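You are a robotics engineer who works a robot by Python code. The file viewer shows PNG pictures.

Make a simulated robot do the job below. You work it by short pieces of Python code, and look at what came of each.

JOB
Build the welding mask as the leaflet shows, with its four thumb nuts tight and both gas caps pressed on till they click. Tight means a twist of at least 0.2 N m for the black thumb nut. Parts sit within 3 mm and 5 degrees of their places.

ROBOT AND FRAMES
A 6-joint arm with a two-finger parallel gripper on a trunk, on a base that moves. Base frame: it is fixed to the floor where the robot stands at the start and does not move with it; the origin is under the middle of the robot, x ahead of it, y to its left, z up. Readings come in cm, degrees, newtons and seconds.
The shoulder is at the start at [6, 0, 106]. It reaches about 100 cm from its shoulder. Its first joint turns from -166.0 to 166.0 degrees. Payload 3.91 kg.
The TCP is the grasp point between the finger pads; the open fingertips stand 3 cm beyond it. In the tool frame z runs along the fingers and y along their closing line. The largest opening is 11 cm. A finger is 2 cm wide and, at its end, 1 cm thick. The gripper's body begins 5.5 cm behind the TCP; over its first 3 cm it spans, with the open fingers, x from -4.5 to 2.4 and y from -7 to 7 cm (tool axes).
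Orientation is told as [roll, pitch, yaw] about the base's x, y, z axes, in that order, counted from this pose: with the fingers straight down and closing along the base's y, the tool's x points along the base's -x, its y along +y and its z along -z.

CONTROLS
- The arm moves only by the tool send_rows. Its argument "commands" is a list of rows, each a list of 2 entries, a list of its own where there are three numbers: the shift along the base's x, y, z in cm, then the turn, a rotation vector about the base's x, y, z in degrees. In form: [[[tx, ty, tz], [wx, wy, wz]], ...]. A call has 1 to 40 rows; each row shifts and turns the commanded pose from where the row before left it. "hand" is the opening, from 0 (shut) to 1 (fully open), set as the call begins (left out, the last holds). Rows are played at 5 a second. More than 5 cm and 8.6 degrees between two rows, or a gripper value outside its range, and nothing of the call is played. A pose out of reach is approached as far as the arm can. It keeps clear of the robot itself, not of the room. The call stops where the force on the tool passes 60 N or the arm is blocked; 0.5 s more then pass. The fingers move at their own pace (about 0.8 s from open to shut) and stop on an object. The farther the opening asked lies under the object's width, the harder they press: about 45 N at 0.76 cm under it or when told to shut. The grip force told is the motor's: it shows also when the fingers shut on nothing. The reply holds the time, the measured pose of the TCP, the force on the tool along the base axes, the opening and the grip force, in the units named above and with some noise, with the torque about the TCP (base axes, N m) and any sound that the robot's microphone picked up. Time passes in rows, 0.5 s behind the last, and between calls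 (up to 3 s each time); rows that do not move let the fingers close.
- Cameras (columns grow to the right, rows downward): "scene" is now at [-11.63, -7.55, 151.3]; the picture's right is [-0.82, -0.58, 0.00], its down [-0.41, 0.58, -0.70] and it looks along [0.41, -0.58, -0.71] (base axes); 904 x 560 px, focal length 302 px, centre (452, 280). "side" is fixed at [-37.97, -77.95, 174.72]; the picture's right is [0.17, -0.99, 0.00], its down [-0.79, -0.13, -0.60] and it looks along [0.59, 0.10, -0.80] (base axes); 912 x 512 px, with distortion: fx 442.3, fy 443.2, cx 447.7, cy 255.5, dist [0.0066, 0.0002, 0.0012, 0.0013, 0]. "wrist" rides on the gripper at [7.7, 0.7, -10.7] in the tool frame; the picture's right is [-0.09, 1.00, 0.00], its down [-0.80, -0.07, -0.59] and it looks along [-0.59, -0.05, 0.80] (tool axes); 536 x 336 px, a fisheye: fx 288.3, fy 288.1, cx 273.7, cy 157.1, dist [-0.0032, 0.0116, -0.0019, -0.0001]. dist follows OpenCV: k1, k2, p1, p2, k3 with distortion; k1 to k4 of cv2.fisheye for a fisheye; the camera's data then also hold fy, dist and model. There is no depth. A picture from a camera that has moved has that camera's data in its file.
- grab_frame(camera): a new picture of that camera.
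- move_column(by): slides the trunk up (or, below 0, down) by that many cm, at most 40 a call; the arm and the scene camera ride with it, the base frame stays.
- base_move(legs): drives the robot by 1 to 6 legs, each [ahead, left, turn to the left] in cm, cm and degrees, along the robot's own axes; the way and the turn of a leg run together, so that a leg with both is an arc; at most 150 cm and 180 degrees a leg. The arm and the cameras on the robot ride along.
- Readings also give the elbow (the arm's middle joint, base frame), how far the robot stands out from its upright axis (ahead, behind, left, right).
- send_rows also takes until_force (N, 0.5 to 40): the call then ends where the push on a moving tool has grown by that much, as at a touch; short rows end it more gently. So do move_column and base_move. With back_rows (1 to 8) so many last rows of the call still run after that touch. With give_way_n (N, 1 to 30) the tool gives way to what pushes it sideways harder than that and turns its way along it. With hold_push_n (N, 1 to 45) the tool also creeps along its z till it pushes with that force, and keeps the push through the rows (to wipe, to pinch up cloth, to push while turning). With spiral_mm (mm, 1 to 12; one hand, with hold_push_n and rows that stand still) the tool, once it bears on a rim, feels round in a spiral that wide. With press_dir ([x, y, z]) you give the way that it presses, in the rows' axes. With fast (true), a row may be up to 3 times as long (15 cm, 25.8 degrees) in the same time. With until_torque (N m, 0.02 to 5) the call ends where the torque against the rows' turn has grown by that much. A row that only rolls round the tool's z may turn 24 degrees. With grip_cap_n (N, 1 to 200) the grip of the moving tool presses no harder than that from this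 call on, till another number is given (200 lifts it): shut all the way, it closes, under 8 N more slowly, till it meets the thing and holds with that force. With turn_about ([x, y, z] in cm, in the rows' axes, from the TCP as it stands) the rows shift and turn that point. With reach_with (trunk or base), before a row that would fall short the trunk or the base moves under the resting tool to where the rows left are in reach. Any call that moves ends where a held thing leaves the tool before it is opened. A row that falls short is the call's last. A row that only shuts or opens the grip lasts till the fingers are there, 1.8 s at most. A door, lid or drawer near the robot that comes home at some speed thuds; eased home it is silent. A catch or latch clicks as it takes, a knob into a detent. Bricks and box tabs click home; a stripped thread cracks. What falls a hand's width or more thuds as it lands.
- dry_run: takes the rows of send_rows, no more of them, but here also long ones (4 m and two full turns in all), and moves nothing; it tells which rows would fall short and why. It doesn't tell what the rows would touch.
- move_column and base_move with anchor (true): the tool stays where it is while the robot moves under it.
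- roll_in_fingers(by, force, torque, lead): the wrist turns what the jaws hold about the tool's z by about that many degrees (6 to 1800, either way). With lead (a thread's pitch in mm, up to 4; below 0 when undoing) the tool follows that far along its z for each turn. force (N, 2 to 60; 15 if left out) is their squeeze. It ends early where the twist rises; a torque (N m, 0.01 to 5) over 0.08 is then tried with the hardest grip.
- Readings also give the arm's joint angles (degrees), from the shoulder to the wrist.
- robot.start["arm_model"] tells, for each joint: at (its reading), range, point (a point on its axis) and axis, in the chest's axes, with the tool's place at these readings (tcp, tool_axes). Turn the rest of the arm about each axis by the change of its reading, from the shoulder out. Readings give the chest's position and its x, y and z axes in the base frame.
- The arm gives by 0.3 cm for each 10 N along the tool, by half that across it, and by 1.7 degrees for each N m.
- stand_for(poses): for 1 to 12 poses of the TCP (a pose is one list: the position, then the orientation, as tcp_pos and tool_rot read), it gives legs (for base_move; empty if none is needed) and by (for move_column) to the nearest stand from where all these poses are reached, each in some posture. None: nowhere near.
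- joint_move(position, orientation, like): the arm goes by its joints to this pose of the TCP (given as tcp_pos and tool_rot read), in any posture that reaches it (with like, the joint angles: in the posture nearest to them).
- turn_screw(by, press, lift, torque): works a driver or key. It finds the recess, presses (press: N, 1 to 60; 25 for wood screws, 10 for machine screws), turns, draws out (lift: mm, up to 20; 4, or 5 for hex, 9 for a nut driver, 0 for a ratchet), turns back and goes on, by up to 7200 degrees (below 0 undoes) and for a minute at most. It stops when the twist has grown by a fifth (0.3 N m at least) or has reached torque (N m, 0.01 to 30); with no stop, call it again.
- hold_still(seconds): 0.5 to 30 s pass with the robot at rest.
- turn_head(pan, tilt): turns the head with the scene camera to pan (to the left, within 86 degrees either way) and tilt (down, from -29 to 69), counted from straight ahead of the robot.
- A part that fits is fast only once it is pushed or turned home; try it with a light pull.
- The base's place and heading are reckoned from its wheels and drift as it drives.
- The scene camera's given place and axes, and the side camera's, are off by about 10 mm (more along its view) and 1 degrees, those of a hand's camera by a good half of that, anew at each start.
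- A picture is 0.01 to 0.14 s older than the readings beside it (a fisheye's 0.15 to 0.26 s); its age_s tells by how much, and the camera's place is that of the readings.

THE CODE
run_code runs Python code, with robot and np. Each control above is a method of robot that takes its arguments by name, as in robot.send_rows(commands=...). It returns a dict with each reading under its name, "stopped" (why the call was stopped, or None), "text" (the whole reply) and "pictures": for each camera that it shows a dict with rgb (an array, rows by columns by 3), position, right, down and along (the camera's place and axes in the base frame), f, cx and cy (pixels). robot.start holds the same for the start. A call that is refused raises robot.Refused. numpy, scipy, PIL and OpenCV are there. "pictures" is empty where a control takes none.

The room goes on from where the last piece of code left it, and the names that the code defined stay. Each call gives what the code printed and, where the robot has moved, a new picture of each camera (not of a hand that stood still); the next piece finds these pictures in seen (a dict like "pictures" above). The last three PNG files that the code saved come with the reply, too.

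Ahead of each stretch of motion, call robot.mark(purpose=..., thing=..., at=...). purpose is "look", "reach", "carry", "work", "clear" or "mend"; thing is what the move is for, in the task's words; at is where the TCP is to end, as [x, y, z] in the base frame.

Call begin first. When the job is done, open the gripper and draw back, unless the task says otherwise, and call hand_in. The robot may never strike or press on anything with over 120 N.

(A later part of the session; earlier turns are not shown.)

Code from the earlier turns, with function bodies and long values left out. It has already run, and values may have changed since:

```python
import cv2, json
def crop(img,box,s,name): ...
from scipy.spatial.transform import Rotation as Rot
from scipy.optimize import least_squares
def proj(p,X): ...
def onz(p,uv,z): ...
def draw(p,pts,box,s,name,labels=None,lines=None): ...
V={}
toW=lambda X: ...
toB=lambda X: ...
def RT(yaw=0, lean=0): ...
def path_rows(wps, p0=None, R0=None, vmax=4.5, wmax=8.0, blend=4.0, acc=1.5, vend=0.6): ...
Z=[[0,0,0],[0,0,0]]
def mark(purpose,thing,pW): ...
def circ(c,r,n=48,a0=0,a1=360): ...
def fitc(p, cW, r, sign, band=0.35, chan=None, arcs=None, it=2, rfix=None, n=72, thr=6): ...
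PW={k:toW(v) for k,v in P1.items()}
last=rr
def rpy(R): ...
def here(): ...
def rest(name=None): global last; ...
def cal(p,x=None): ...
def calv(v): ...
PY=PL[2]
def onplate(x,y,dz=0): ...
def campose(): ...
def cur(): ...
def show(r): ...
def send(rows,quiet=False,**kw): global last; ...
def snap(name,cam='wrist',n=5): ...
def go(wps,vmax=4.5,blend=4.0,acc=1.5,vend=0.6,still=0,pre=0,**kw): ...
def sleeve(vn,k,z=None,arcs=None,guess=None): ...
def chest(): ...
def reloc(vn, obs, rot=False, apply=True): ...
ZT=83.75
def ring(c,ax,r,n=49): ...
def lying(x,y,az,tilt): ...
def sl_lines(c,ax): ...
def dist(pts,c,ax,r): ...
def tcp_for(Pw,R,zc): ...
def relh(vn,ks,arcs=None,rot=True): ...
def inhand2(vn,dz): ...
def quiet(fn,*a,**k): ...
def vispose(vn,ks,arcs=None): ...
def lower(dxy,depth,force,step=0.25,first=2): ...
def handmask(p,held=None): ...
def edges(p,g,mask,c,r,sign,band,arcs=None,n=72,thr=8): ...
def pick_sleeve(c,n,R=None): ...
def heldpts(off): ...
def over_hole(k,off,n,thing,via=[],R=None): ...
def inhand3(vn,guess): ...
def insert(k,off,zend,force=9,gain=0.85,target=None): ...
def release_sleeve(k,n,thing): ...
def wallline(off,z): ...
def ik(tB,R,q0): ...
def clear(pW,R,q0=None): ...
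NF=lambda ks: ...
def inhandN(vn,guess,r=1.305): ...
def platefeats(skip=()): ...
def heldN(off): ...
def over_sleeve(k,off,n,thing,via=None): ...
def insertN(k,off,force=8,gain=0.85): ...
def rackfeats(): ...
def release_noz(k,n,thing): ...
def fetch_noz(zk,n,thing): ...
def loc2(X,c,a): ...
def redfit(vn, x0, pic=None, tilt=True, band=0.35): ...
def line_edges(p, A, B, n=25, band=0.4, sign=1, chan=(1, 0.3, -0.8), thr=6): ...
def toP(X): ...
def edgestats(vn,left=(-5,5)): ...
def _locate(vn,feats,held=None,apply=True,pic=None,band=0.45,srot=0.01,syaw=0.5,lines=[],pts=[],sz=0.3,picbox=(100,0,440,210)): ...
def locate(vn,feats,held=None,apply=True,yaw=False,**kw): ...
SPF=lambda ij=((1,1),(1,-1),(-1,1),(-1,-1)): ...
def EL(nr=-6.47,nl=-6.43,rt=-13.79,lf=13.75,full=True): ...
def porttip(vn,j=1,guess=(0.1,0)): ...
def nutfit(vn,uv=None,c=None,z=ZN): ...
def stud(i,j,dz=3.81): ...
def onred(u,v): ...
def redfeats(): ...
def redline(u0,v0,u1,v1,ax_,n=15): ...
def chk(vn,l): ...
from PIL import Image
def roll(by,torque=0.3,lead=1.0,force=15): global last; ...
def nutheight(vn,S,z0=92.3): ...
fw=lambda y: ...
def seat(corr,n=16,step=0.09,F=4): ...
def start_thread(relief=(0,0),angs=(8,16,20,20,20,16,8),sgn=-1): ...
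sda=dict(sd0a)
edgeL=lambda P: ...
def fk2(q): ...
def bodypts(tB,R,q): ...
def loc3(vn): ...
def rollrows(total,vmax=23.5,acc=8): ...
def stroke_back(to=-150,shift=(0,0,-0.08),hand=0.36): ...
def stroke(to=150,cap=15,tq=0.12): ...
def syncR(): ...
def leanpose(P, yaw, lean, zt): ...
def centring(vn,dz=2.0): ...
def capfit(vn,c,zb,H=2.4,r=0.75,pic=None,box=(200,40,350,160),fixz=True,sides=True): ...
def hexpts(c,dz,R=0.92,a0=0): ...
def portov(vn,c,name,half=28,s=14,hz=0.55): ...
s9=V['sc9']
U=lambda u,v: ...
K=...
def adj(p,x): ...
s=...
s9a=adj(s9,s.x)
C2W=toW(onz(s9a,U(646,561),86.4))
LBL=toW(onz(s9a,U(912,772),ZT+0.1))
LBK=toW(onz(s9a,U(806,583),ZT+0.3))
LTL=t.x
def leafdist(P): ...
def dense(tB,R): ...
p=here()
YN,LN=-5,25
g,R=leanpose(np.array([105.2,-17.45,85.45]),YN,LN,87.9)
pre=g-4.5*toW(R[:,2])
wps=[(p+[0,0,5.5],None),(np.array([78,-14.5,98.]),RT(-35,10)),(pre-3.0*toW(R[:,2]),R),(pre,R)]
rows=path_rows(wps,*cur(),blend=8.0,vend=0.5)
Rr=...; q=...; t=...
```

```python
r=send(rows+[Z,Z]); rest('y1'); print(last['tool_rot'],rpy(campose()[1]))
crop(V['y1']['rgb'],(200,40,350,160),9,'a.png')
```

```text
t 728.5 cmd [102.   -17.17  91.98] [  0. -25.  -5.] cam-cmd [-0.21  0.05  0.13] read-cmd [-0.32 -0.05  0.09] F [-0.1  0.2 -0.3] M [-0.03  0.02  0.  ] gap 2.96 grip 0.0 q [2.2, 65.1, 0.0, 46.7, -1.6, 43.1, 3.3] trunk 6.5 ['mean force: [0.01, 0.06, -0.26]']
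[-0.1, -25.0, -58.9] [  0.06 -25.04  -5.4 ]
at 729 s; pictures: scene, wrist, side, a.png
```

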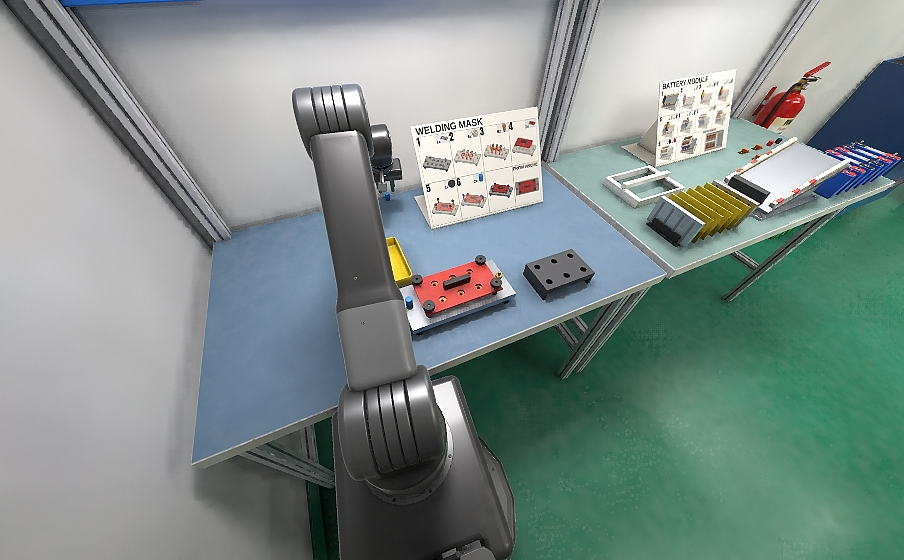

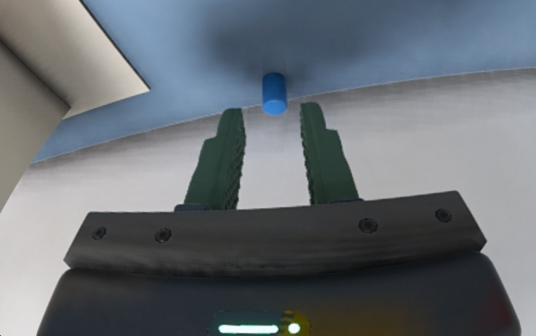

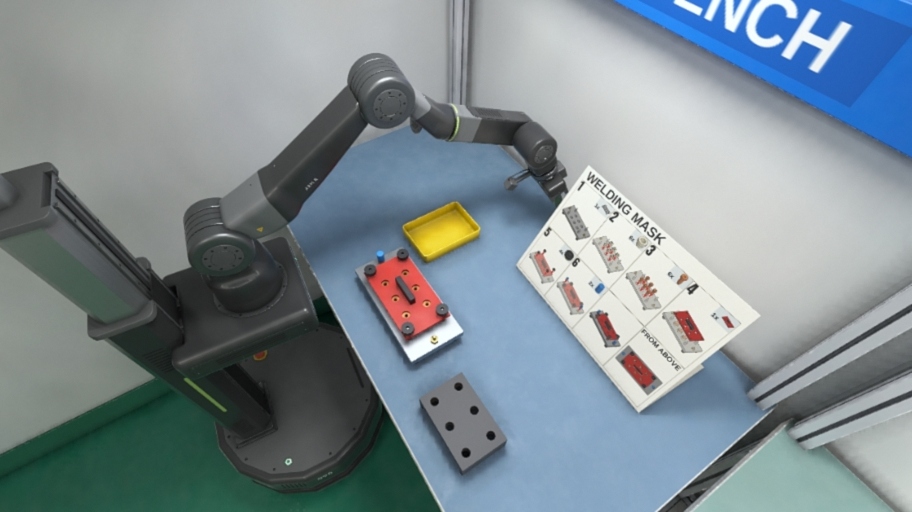

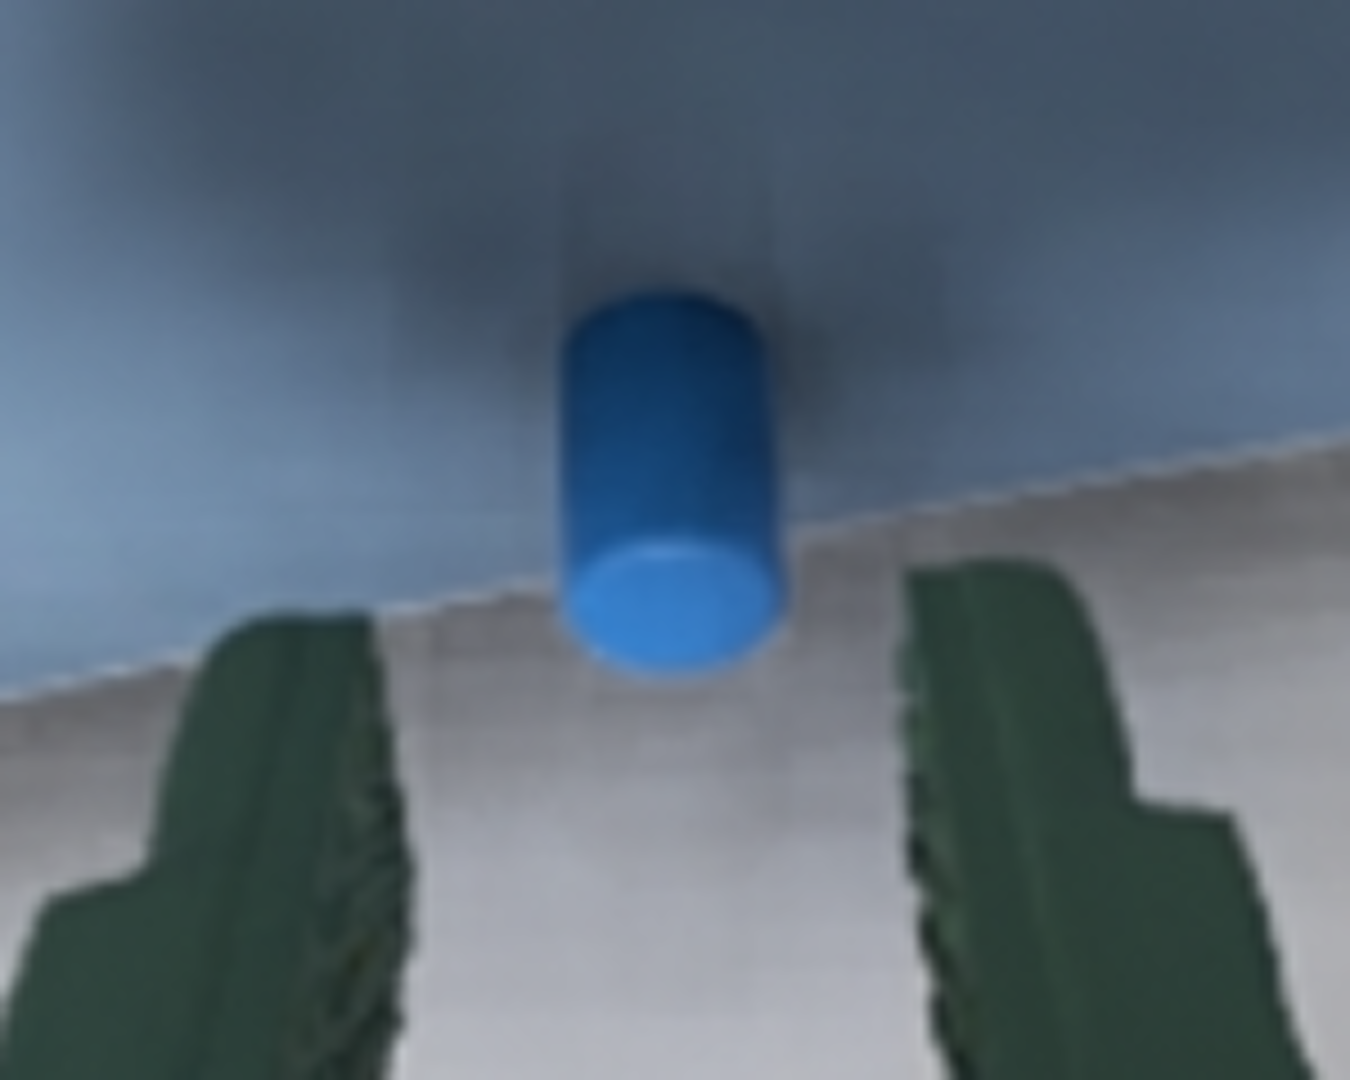

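```python
def capfit2(vn,c,zb,H=2.62,r=0.8,pic=None,box=(200,40,350,160),amax=80,free=False):
    p=cal(V[vn]); c=np.array(c,float); cam=toW(p['position']); y=np.degrees(np.arctan2(c[1]-cam[1],c[0]-cam[0]))
    t=fitc(p,np.r_[c[:2],zb+H],r,1,chan=[-1,0,1],arcs=[(y-amax,y+amax)],band=0.35,it=2,n=144,thr=8,rfix=r)
    b=fitc(p,np.r_[c[:2],zb],r,1,chan=[-1,0,1],arcs=[(y+180-amax,y+180+amax)],band=0.35,it=2,n=144,thr=6,rfix=r)
    print('  top',t['c'],t['rms'],t['n'],'bottom',b['c'],b['rms'],b['n'])
    if pic: draw(p,toB(np.r_[t['E'],b['E']]),box,9,pic,lines=[toB(circ(b['c'],r)),toB(circ(t['c'],r))])
    return t['c'],b['c']
c=toW(onz(cal(V['y1']),(274.4,106.4),ZT+2.65)); print(c)
tc,bc=capfit2('y1',c,ZT,pic='a.png')
```

```text
[105.67 -17.42  86.4 ]
  top [105.75 -17.43  86.37] 0.009158529077013478 64 bottom [105.93 -17.46  83.75] 0.005831157444678492 64
at 729 s; pictures: a.png
```

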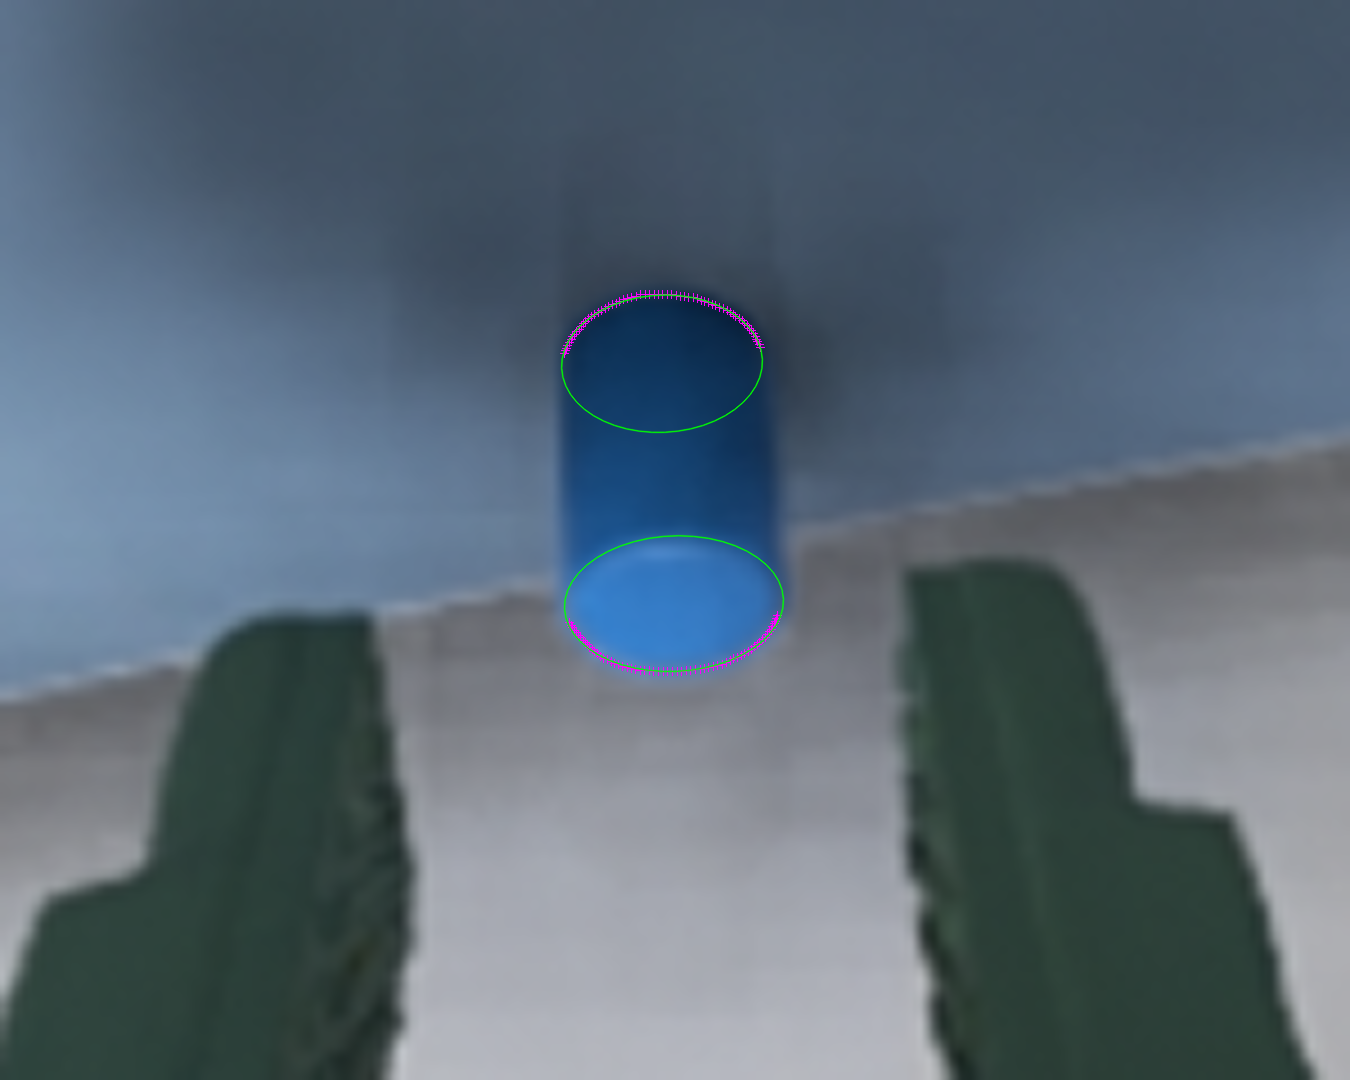

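```python
cc=(tc+bc)/2; g,R=leanpose(np.r_[cc[:2],85.5],YN,LN,87.9); print(g,clear(g,R)[3])
mark('reach','gas cap 2',g)
r=go([(g-2.4*toW(R[:,2]),None),(g,None)],vmax=1.2,acc=0.8,vend=0.4,still=1,blend=0.8,until_force=7)
if not r['stopped']:
    r=send([Z]*2,hand=0,grip_cap_n=40)
rest('y2'); show(last); print(last['tool_rot'],rpy(campose()[1]))
tc2,bc2=capfit2('y2',cc,ZT,pic='a.png',box=(200,70,350,190),amax=55)
print(tc2-here(),bc2-here())
```

```text
[104.56 -17.34  87.9 ] {'forearm': 6.0, 'wrist': 7.0, 'elbow': 35.0, 'body': 0.8, 'camera': 12.0, 'tips': 0.3}
t 731.4 cmd [104.56 -17.34  87.9 ] [  0. -25.  -5.] cam-cmd [-0.25  0.16  0.16] read-cmd [-0.17  0.11  0.12] F [0.31 0.76 0.4 ] M [-0.    0.03  0.01] gap 2.96 grip 0.0 q [2.2, 71.7, 0.0, 39.5, -1.6, 43.7, 3.3] trunk 6.5 []
t 732.6 cmd [104.56 -17.34  87.9 ] [  0. -25.  -5.] cam-cmd [-0.18  0.07  0.23] read-cmd [-0.1   0.07  0.15] F [-0.17  0.62  0.6 ] M [-0.   -0.02  0.02] gap 1.54 grip 38.1 q [2.3, 71.8, 0.0, 39.0, -1.2, 44.4, 2.7] trunk 6.5 ['mean force: [-0.32, -0.1, 0.07]']
t 733.1 cmd [104.56 -17.34  87.9 ] [  0. -25.  -5.] cam-cmd [-0.18  0.07  0.22] read-cmd [-0.1   0.06  0.15] F [ 0.16 -0.12 -0.2 ] M [0.01 0.01 0.03] gap 1.54 grip 37.6 q [2.3, 71.8, 0.0, 39.0, -1.2, 44.4, 2.7] trunk 6.5 ['mean force: [0.31, -0.15, -0.09]']
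[0.0, -24.7, -58.4] [ -0.07 -24.71  -4.83]
  top [105.8  -17.46  86.37] 0.011075707747339736 44 bottom [105.94 -17.49  83.75] 0.005831937968468315 44
[ 1.24 -0.12 -1.53] [ 1.39 -0.15 -4.15]
at 733 s; pictures: scene, wrist, side, a.png
```

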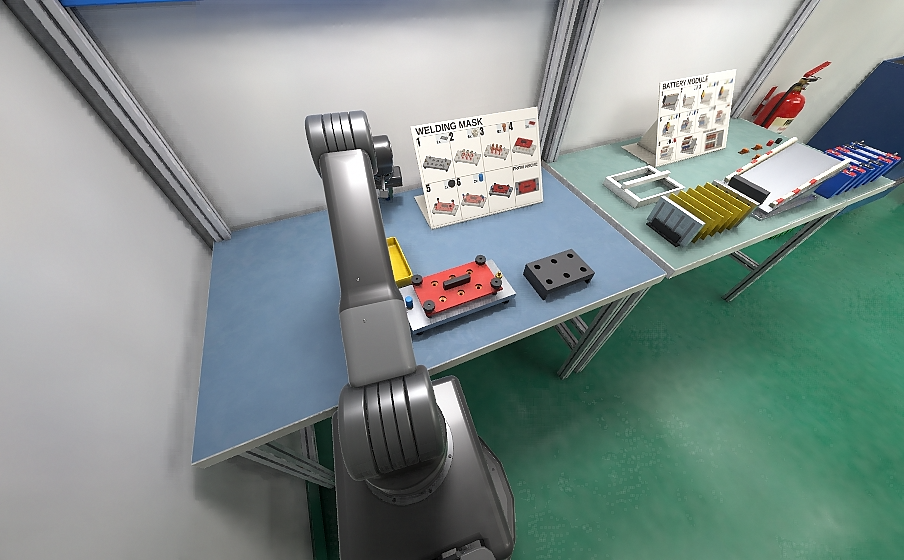

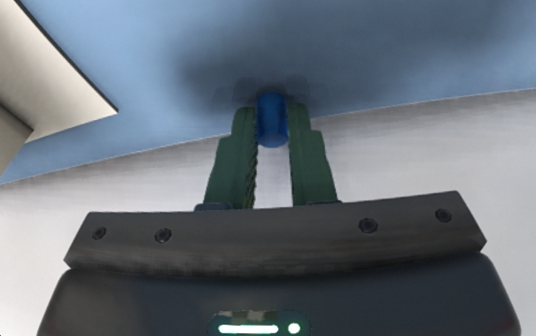

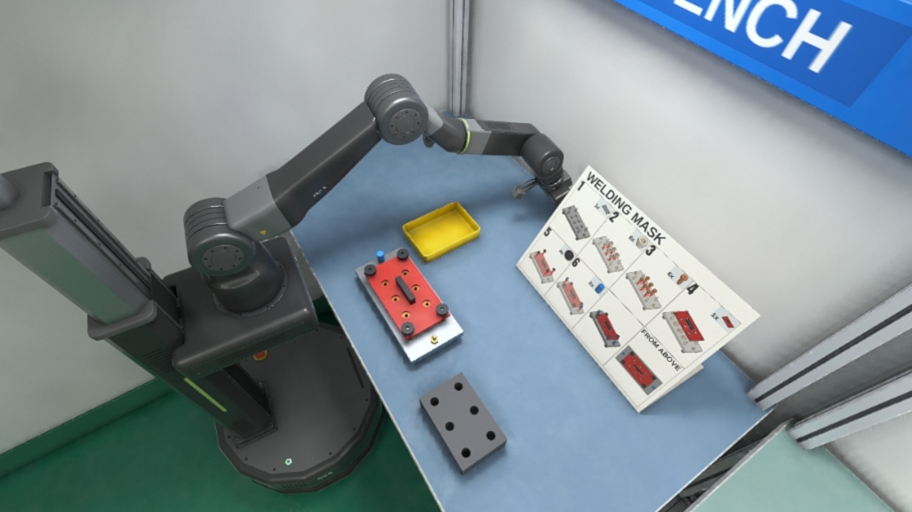

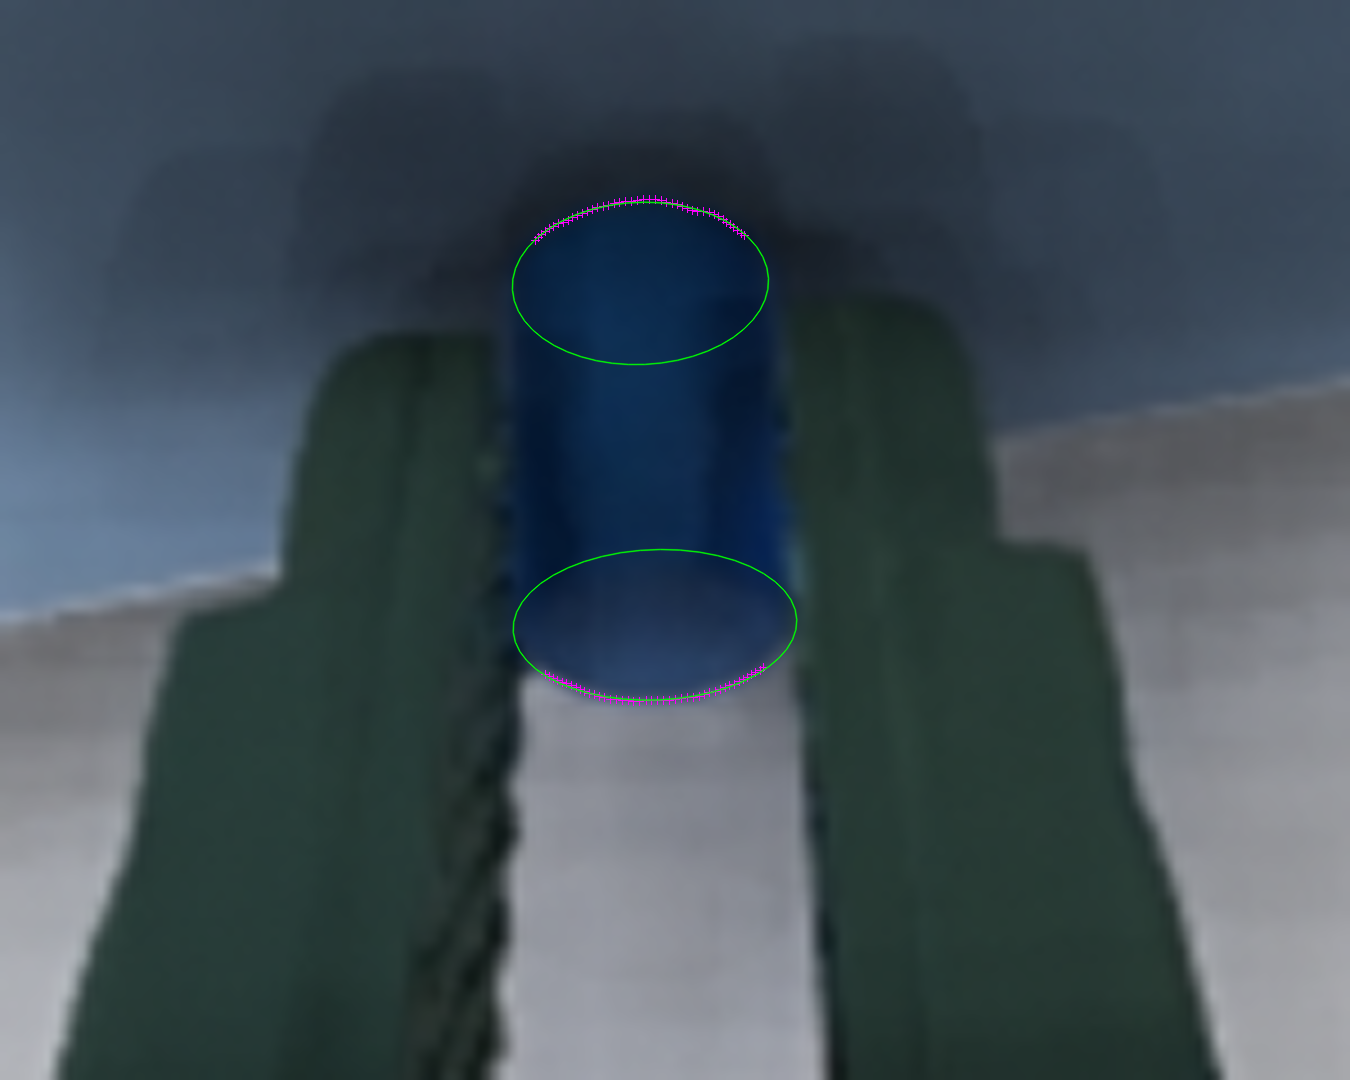

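```python
off0=np.array([1.35,-0.14,-4.15])
Image.fromarray(np.hstack([portov(k,(0.0,-12.25),'t.png',s=9,hz=0.75) for k in ('t5','t9','u5')])).save('b.png')
PT=onplate(0,-12.25,1.89)
for yaw in (PY-90,PY+90):
    Rp=RT(yaw,LN); o=Rot.from_euler('z',yaw-YN,degrees=True).apply(off0); h=PT-o-[0,0,1.1]
    cl=clear(h,Rp); print(yaw,h,cl[0],cl[1],cl[4])
```

```text
-84.6202866872195 [ 56.93 -37.05  92.55] [ 30.25  37.16   0.   117.77 -65.21  22.08 114.59] 0.0 {'forearm': 103.3, 'wrist': 105.4, 'elbow': 136.4, 'body': 96.1, 'camera': 96.3, 'tips': 89.2}
95.3797133127805 [ 57.14 -39.75  92.55] [  44.33   48.04    0.     79.59   16.43   72.77 -148.  ] 0.0 {'forearm': 107.3, 'wrist': 105.9, 'elbow': 131.6, 'body': 96.1, 'camera': 96.3, 'tips': 89.2}
at 733 s; pictures: t.png, b.png
```

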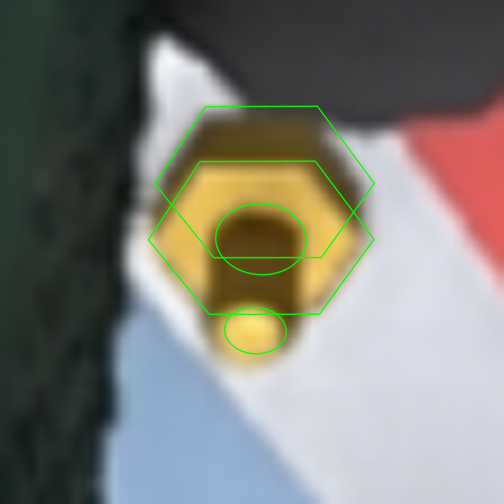

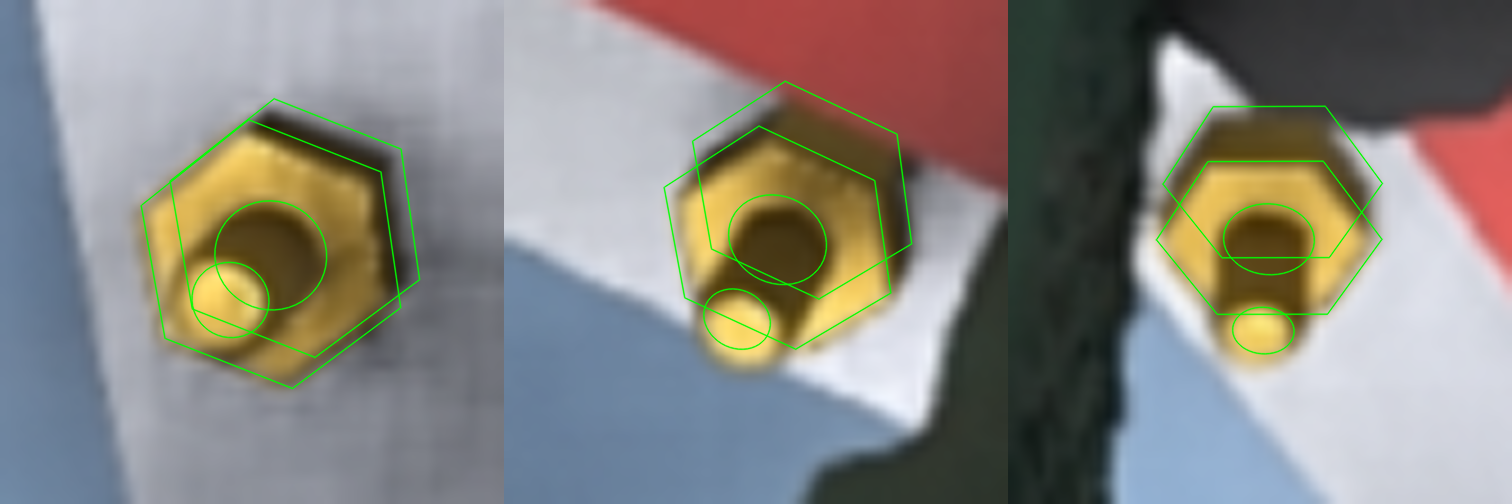

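```python
YP=PY+90; Rp=RT(YP,LN); offc=Rot.from_euler('z',YP-YN,degrees=True).apply(off0)
PT=onplate(0.02,-12.29,1.89); h=PT-offc+[0,0,1.3]; pp=here()
wps=[(pp+[-2.6,0.4,6.5],None),(np.array([80,-18.5,97.]),RT(10,LN)),(np.r_[h[:2]+[0.8,0.2],98.0],Rp),(h,Rp)]
rows=path_rows(wps,*cur(),blend=7.0,vend=0.4,acc=1.2)
t,Rr=cur(); q=last['joint angles']; nrm=np.cross(LTL-LBL,fw(PY-90)); nrm/=np.linalg.norm(nrm); nrm*=-np.sign(nrm[0])
def leafd(P):
    u=(P-LBL)@fw(PY-90); Q=P-np.outer(np.clip(u,0,42),fw(PY-90)); return leafdist(Q)
ok=True
for r_ in rows:
    t=t+np.array(r_[0]); Rr=Rot.from_rotvec(np.radians(r_[1])).as_matrix()@Rr
    cl=clear(toW(t),Rr,q); q=cl[0]; BP=bodypts(t,Rr,q); dd=min(leafd(dense(t,Rr)),leafd(BP['wrist'])); ok&=dd>2.8
    print(np.round(toW(t),1),round(rpy(Rr)[2]),round(dd,1),min(cl[3].values()),np.round(q))
d=robot.dry_run(commands=rows); print(d['text'])
if ok and 'every row' in d['text']:
    mark('carry','gas cap 2',PT-offc-[0,0,1.1])
    r=send(rows+[Z,Z]); rest('y3'); print(last['tool_rot'],rpy(campose()[1]))
    draw(cal(V['y3']),toB(np.array([PT,onplate(0.02,-12.29,0),stud(-1,-1,4.43),stud(1,-1,4.43),onplate(-6.478,-13.757),onplate(6.45,-13.757),here()+offc])),(130,10,420,200),5,'a.png',lines=[toB(circ(here()+offc,0.8)),toB(circ(here()+offc+[0,0,2.62],0.8))])
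```

```text
[104.1 -17.3  89. ] -5 4.8 0.7 [ 2. 71.  0. 39. -1. 44.  3.]
[103.3 -17.1  91.1] -5 3.9 1.5 [ 2. 68.  0. 42. -1. 45.  3.]
[101.3 -17.1  93.8] -5 3.3 3.5 [ 2. 64.  0. 47. -1. 44.  3.]
[ 97.3 -17.3  95. ] -2 2.8 7.8 [ 3. 58.  0. 57.  1. 40. -2.]
[ 93.  -17.6  95.5] 1 2.8 12.2 [ 4. 53.  0. 66.  4. 37. -8.]
[ 88.8 -17.9  96. ] 4 5.3 16.6 [  5.  48.   0.  74.   7.  34. -15.]
[ 84.6 -18.3  96.4] 7 8.6 20.8 [  6.  44.   0.  81.  11.  32. -22.]
[ 80.5 -19.6  96.8] 10 11.8 24.8 [  9.  40.   0.  86.  16.  31. -32.]
[ 78.3 -20.8  97. ] 17 13.1 26.8 [ 13.  39.   0.  87.  22.  34. -47.]
[ 76.1 -22.3  97.2] 25 14.3 28.8 [ 16.  38.   0.  87.  27.  39. -61.]
[ 74.2 -24.1  97.3] 33 15.5 30.7 [ 20.  38.   0.  87.  30.  44. -73.]
[ 72.2 -26.   97.4] 40 16.7 32.2 [ 24.  38.   0.  86.  31.  49. -84.]
[ 70.2 -27.8  97.4] 48 18.0 33.6 [ 28.  38.   0.  86.  30.  54. -94.]
[ 68.3 -29.7  97.5] 55 19.3 35.1 [  31.   39.    0.   84.   30.   59. -103.]
[ 66.3 -31.6  97.6] 63 20.8 36.7 [  34.   40.    0.   83.   28.   64. -111.]
[ 64.4 -33.5  97.7] 71 22.3 38.1 [  37.   40.    0.   82.   26.   68. -120.]
[ 62.4 -35.3  97.8] 78 23.9 39.1 [  39.   41.    0.   80.   23.   72. -128.]
[ 60.4 -37.2  97.9] 86 25.3 40.0 [  41.   42.    0.   79.   20.   76. -135.]
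[ 58.7 -38.8  97.9] 92 26.4 40.7 [  43.   43.    0.   78.   17.   78. -142.]
[ 57.7 -39.7  96.8] 95 26.7 41.3 [  44.   44.    0.   78.   16.   78. -146.]
[ 57.3 -39.8  95.3] 95 26.3 41.6 [  44.   45.    0.   79.   16.   76. -147.]
[ 57.2 -39.8  94.9] 95 26.2 41.7 [  44.   46.    0.   79.   16.   76. -147.]
every row is in reach
at 733 s; pictures: scene, wrist, side
```

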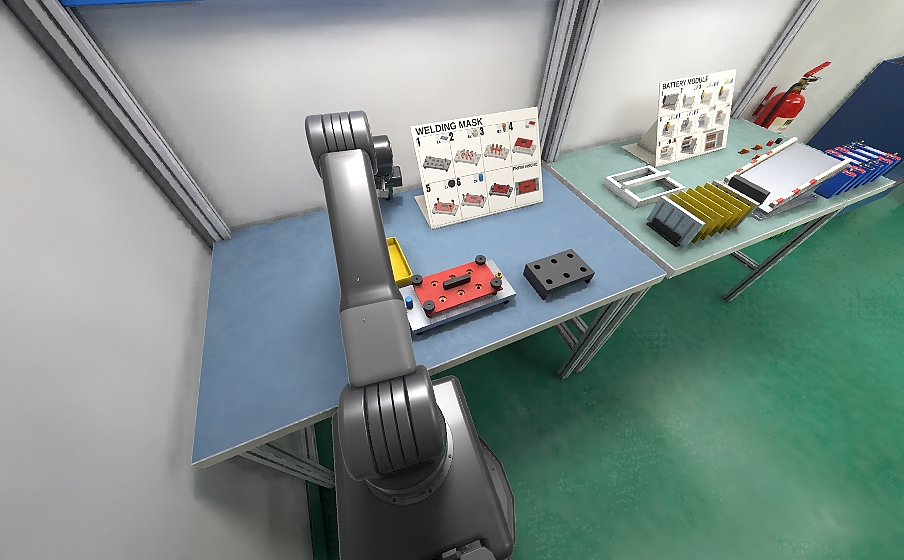

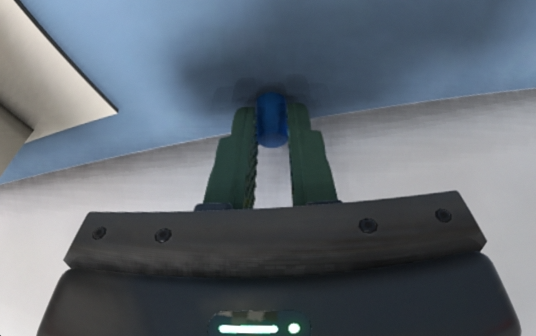

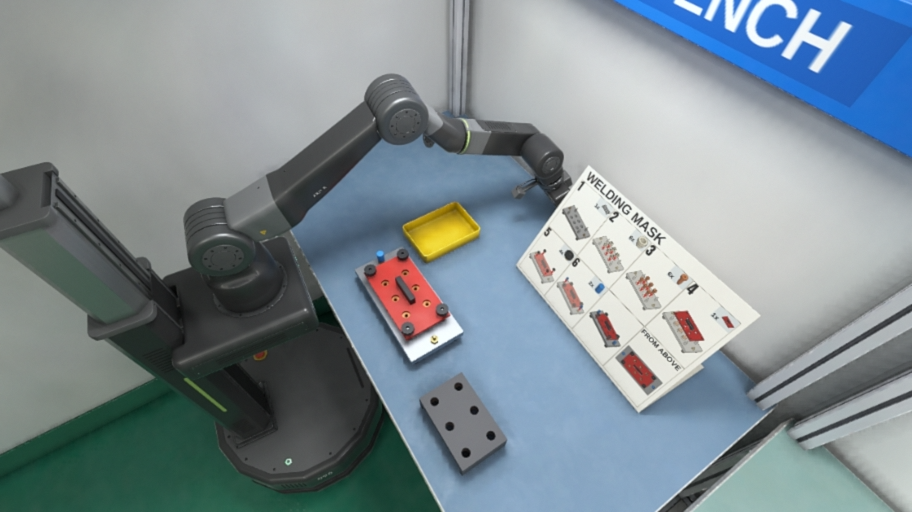

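```python
wps=[(pp+[-2.6,0.8,6.5],None),(np.array([81,-16.5,97.]),RT(6,LN)),(np.r_[h[:2]+[0.8,0.2],98.0],Rp),(h,Rp)]
rows=path_rows(wps,*cur(),blend=7.0,vend=0.4,acc=1.2)
t,Rr=cur(); q=last['joint angles']; D=[]
for r_ in rows:
    t=t+np.array(r_[0]); Rr=Rot.from_rotvec(np.radians(r_[1])).as_matrix()@Rr
    cl=clear(toW(t),Rr,q); q=cl[0]; BP=bodypts(t,Rr,q); D.append(min(leafd(dense(t,Rr)),leafd(BP['wrist'])))
d=robot.dry_run(commands=rows); print(d['text'],min(D))
if min(D)>3 and 'every row' in d['text']:
    mark('carry','gas cap 2',PT-offc-[0,0,1.1])
    r=send(rows+[Z,Z]); rest('y3'); print(last['tool_rot'],rpy(campose()[1]))
    draw(cal(V['y3']),toB(np.array([PT,onplate(0.02,-12.29,0),stud(-1,-1,4.43),stud(1,-1,4.43),onplate(-6.478,-13.757),onplate(6.45,-13.757),here()+offc])),(130,10,420,200),5,'a.png',lines=[toB(circ(here()+offc,0.8)),toB(circ(here()+offc+[0,0,2.62],0.8))])
```

```text
every row is in reach 3.5231312266773407
t 735.4 cmd [ 80.9  -18.03  96.89] [ -0.   -25.     8.32] cam-cmd [-0.31  0.2   0.38] read-cmd [0.01 0.22 0.23] F [-0.91  0.79 -0.3 ] M [ 0.01  0.01 -0.04] gap 0.0 grip 34.8 q [7.3, 39.2, 0.0, 87.0, 14.6, 30.2, -28.2] trunk 6.5 ['heard: thud', 'stopped in row 10: the held thing left the tool; the commanded pose is now the measured one']
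[0.0, -25.3, -44.5] [  0.17 -25.32   9.03]
at 736 s; pictures: scene, wrist, side, a.png
```

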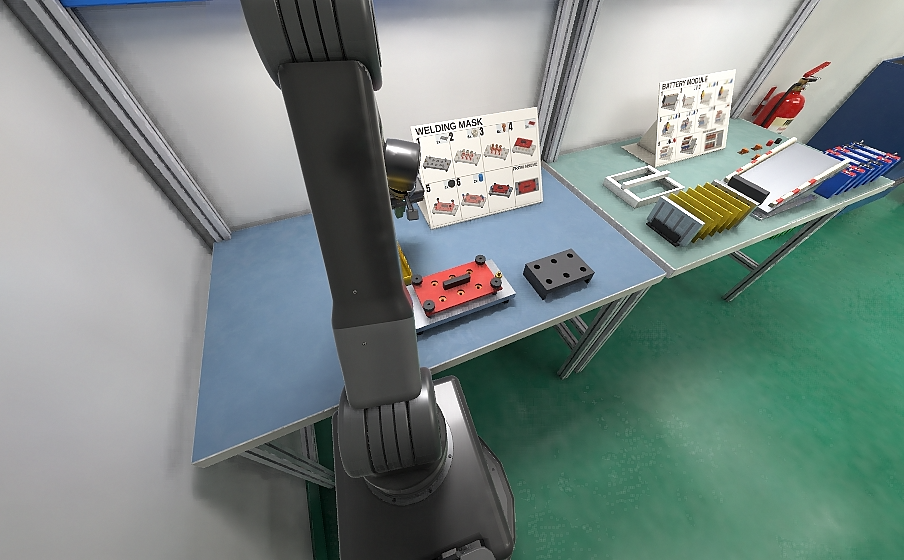

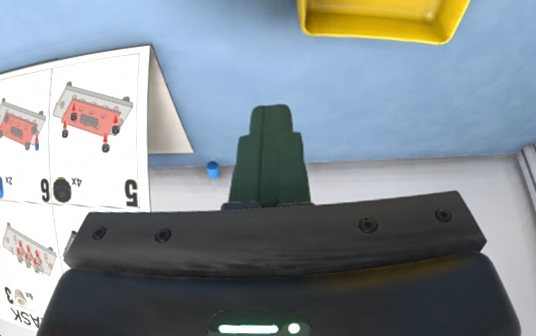

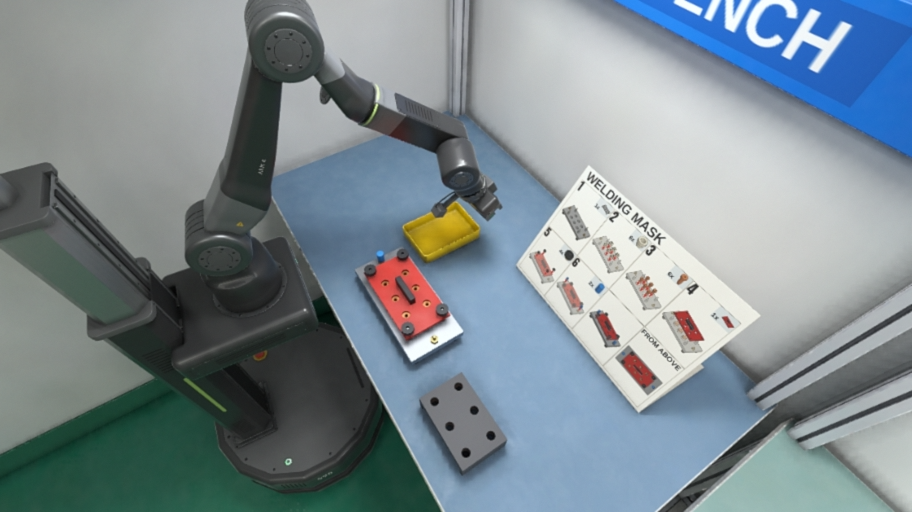

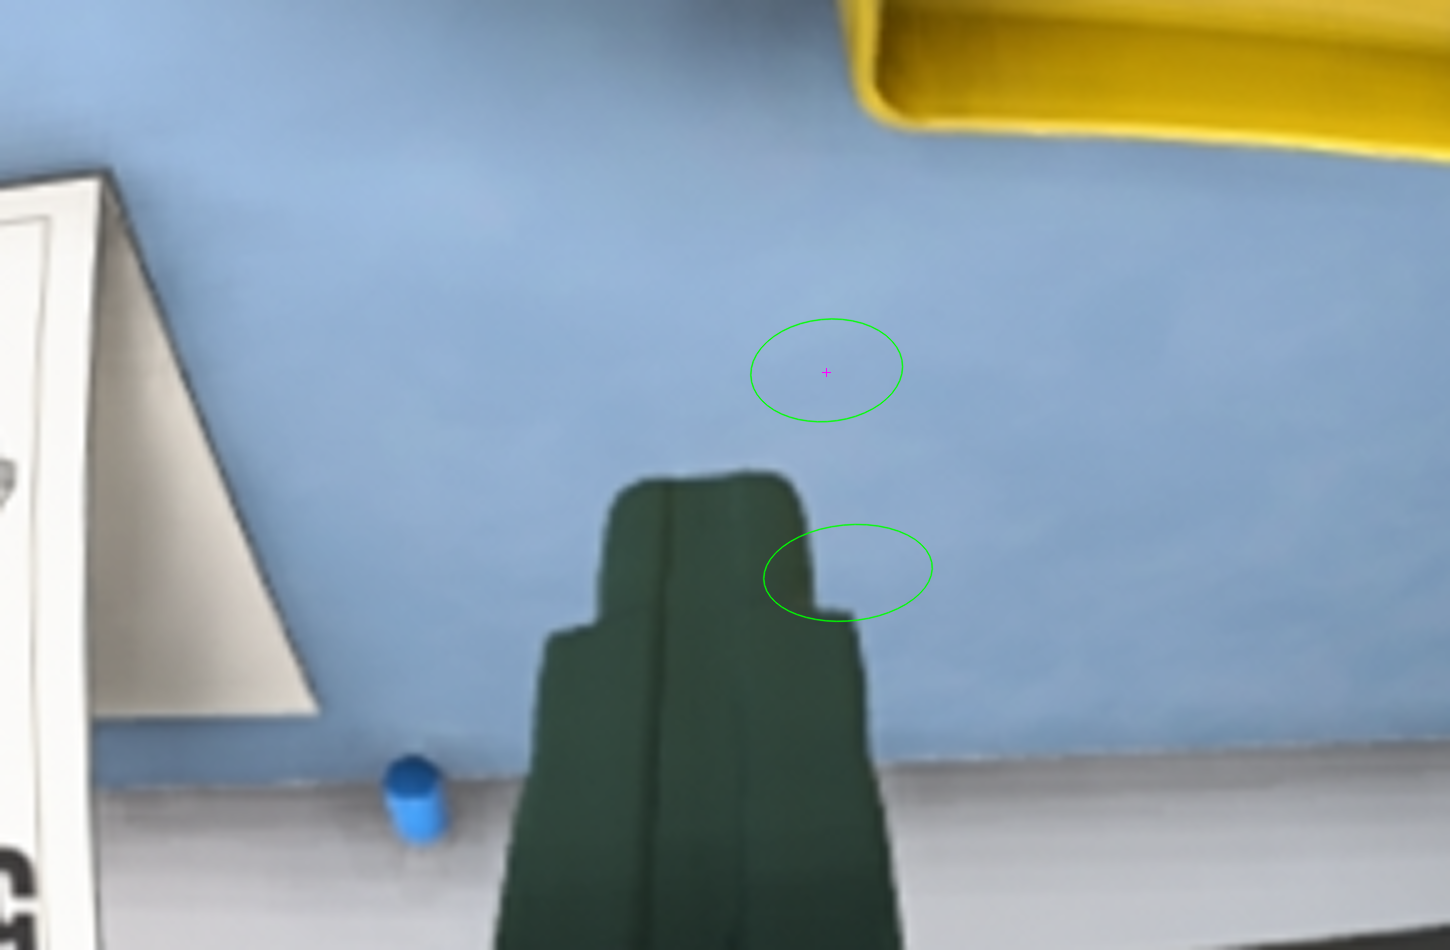

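```python
print(last['text'])
snap('y4'); snap('sc10','scene'); snap('sd10','side')
Image.fromarray(np.hstack([cv2.resize(V[k]['rgb'][135:205,175:245],None,fx=11,fy=11,interpolation=cv2.INTER_CUBIC) for k in ['y3','y4']])).save('a.png')
Image.fromarray(V['y4']['rgb']).resize((1608,1008),Image.LANCZOS).save('b.png')
crop(V['sc10']['rgb'],(340,140,480,250),10,'c.png')
```

```text
time: 736.1
tcp_pos: [33.66, -75.68, 97.17]
tool_rot: [0.0, -25.3, -44.5]
ft_force: [0.3, 0.1, 0.3]
mean force: [-0.04, -0.33, 0.49]
moment: [0.05, -0.01, -0.01]
finger_gap: 0.0
grip_force: 34.6
joint angles: [7.3, 39.2, 0.0, 87.0, 14.5, 30.1, -28.0]
elbow: [20.83, -44.15, 142.43]
trunk travel left (down, up): [-47.5, 6.5]
robot x, y, heading: [5.91, -18.97, -54.3]
stands out: [64.3, 28.0, 28.0, 28.0]
chest position: [6.0, -19.08, 105.96]
chest axes: [[0.5855, -0.8107, -0.0013], [0.8107, 0.5855, 0.0003], [0.0005, -0.0012, 1.0]]
head pan, tilt: [-18.1, 50.0]
at 736 s; pictures: a.png, b.png, c.png
```

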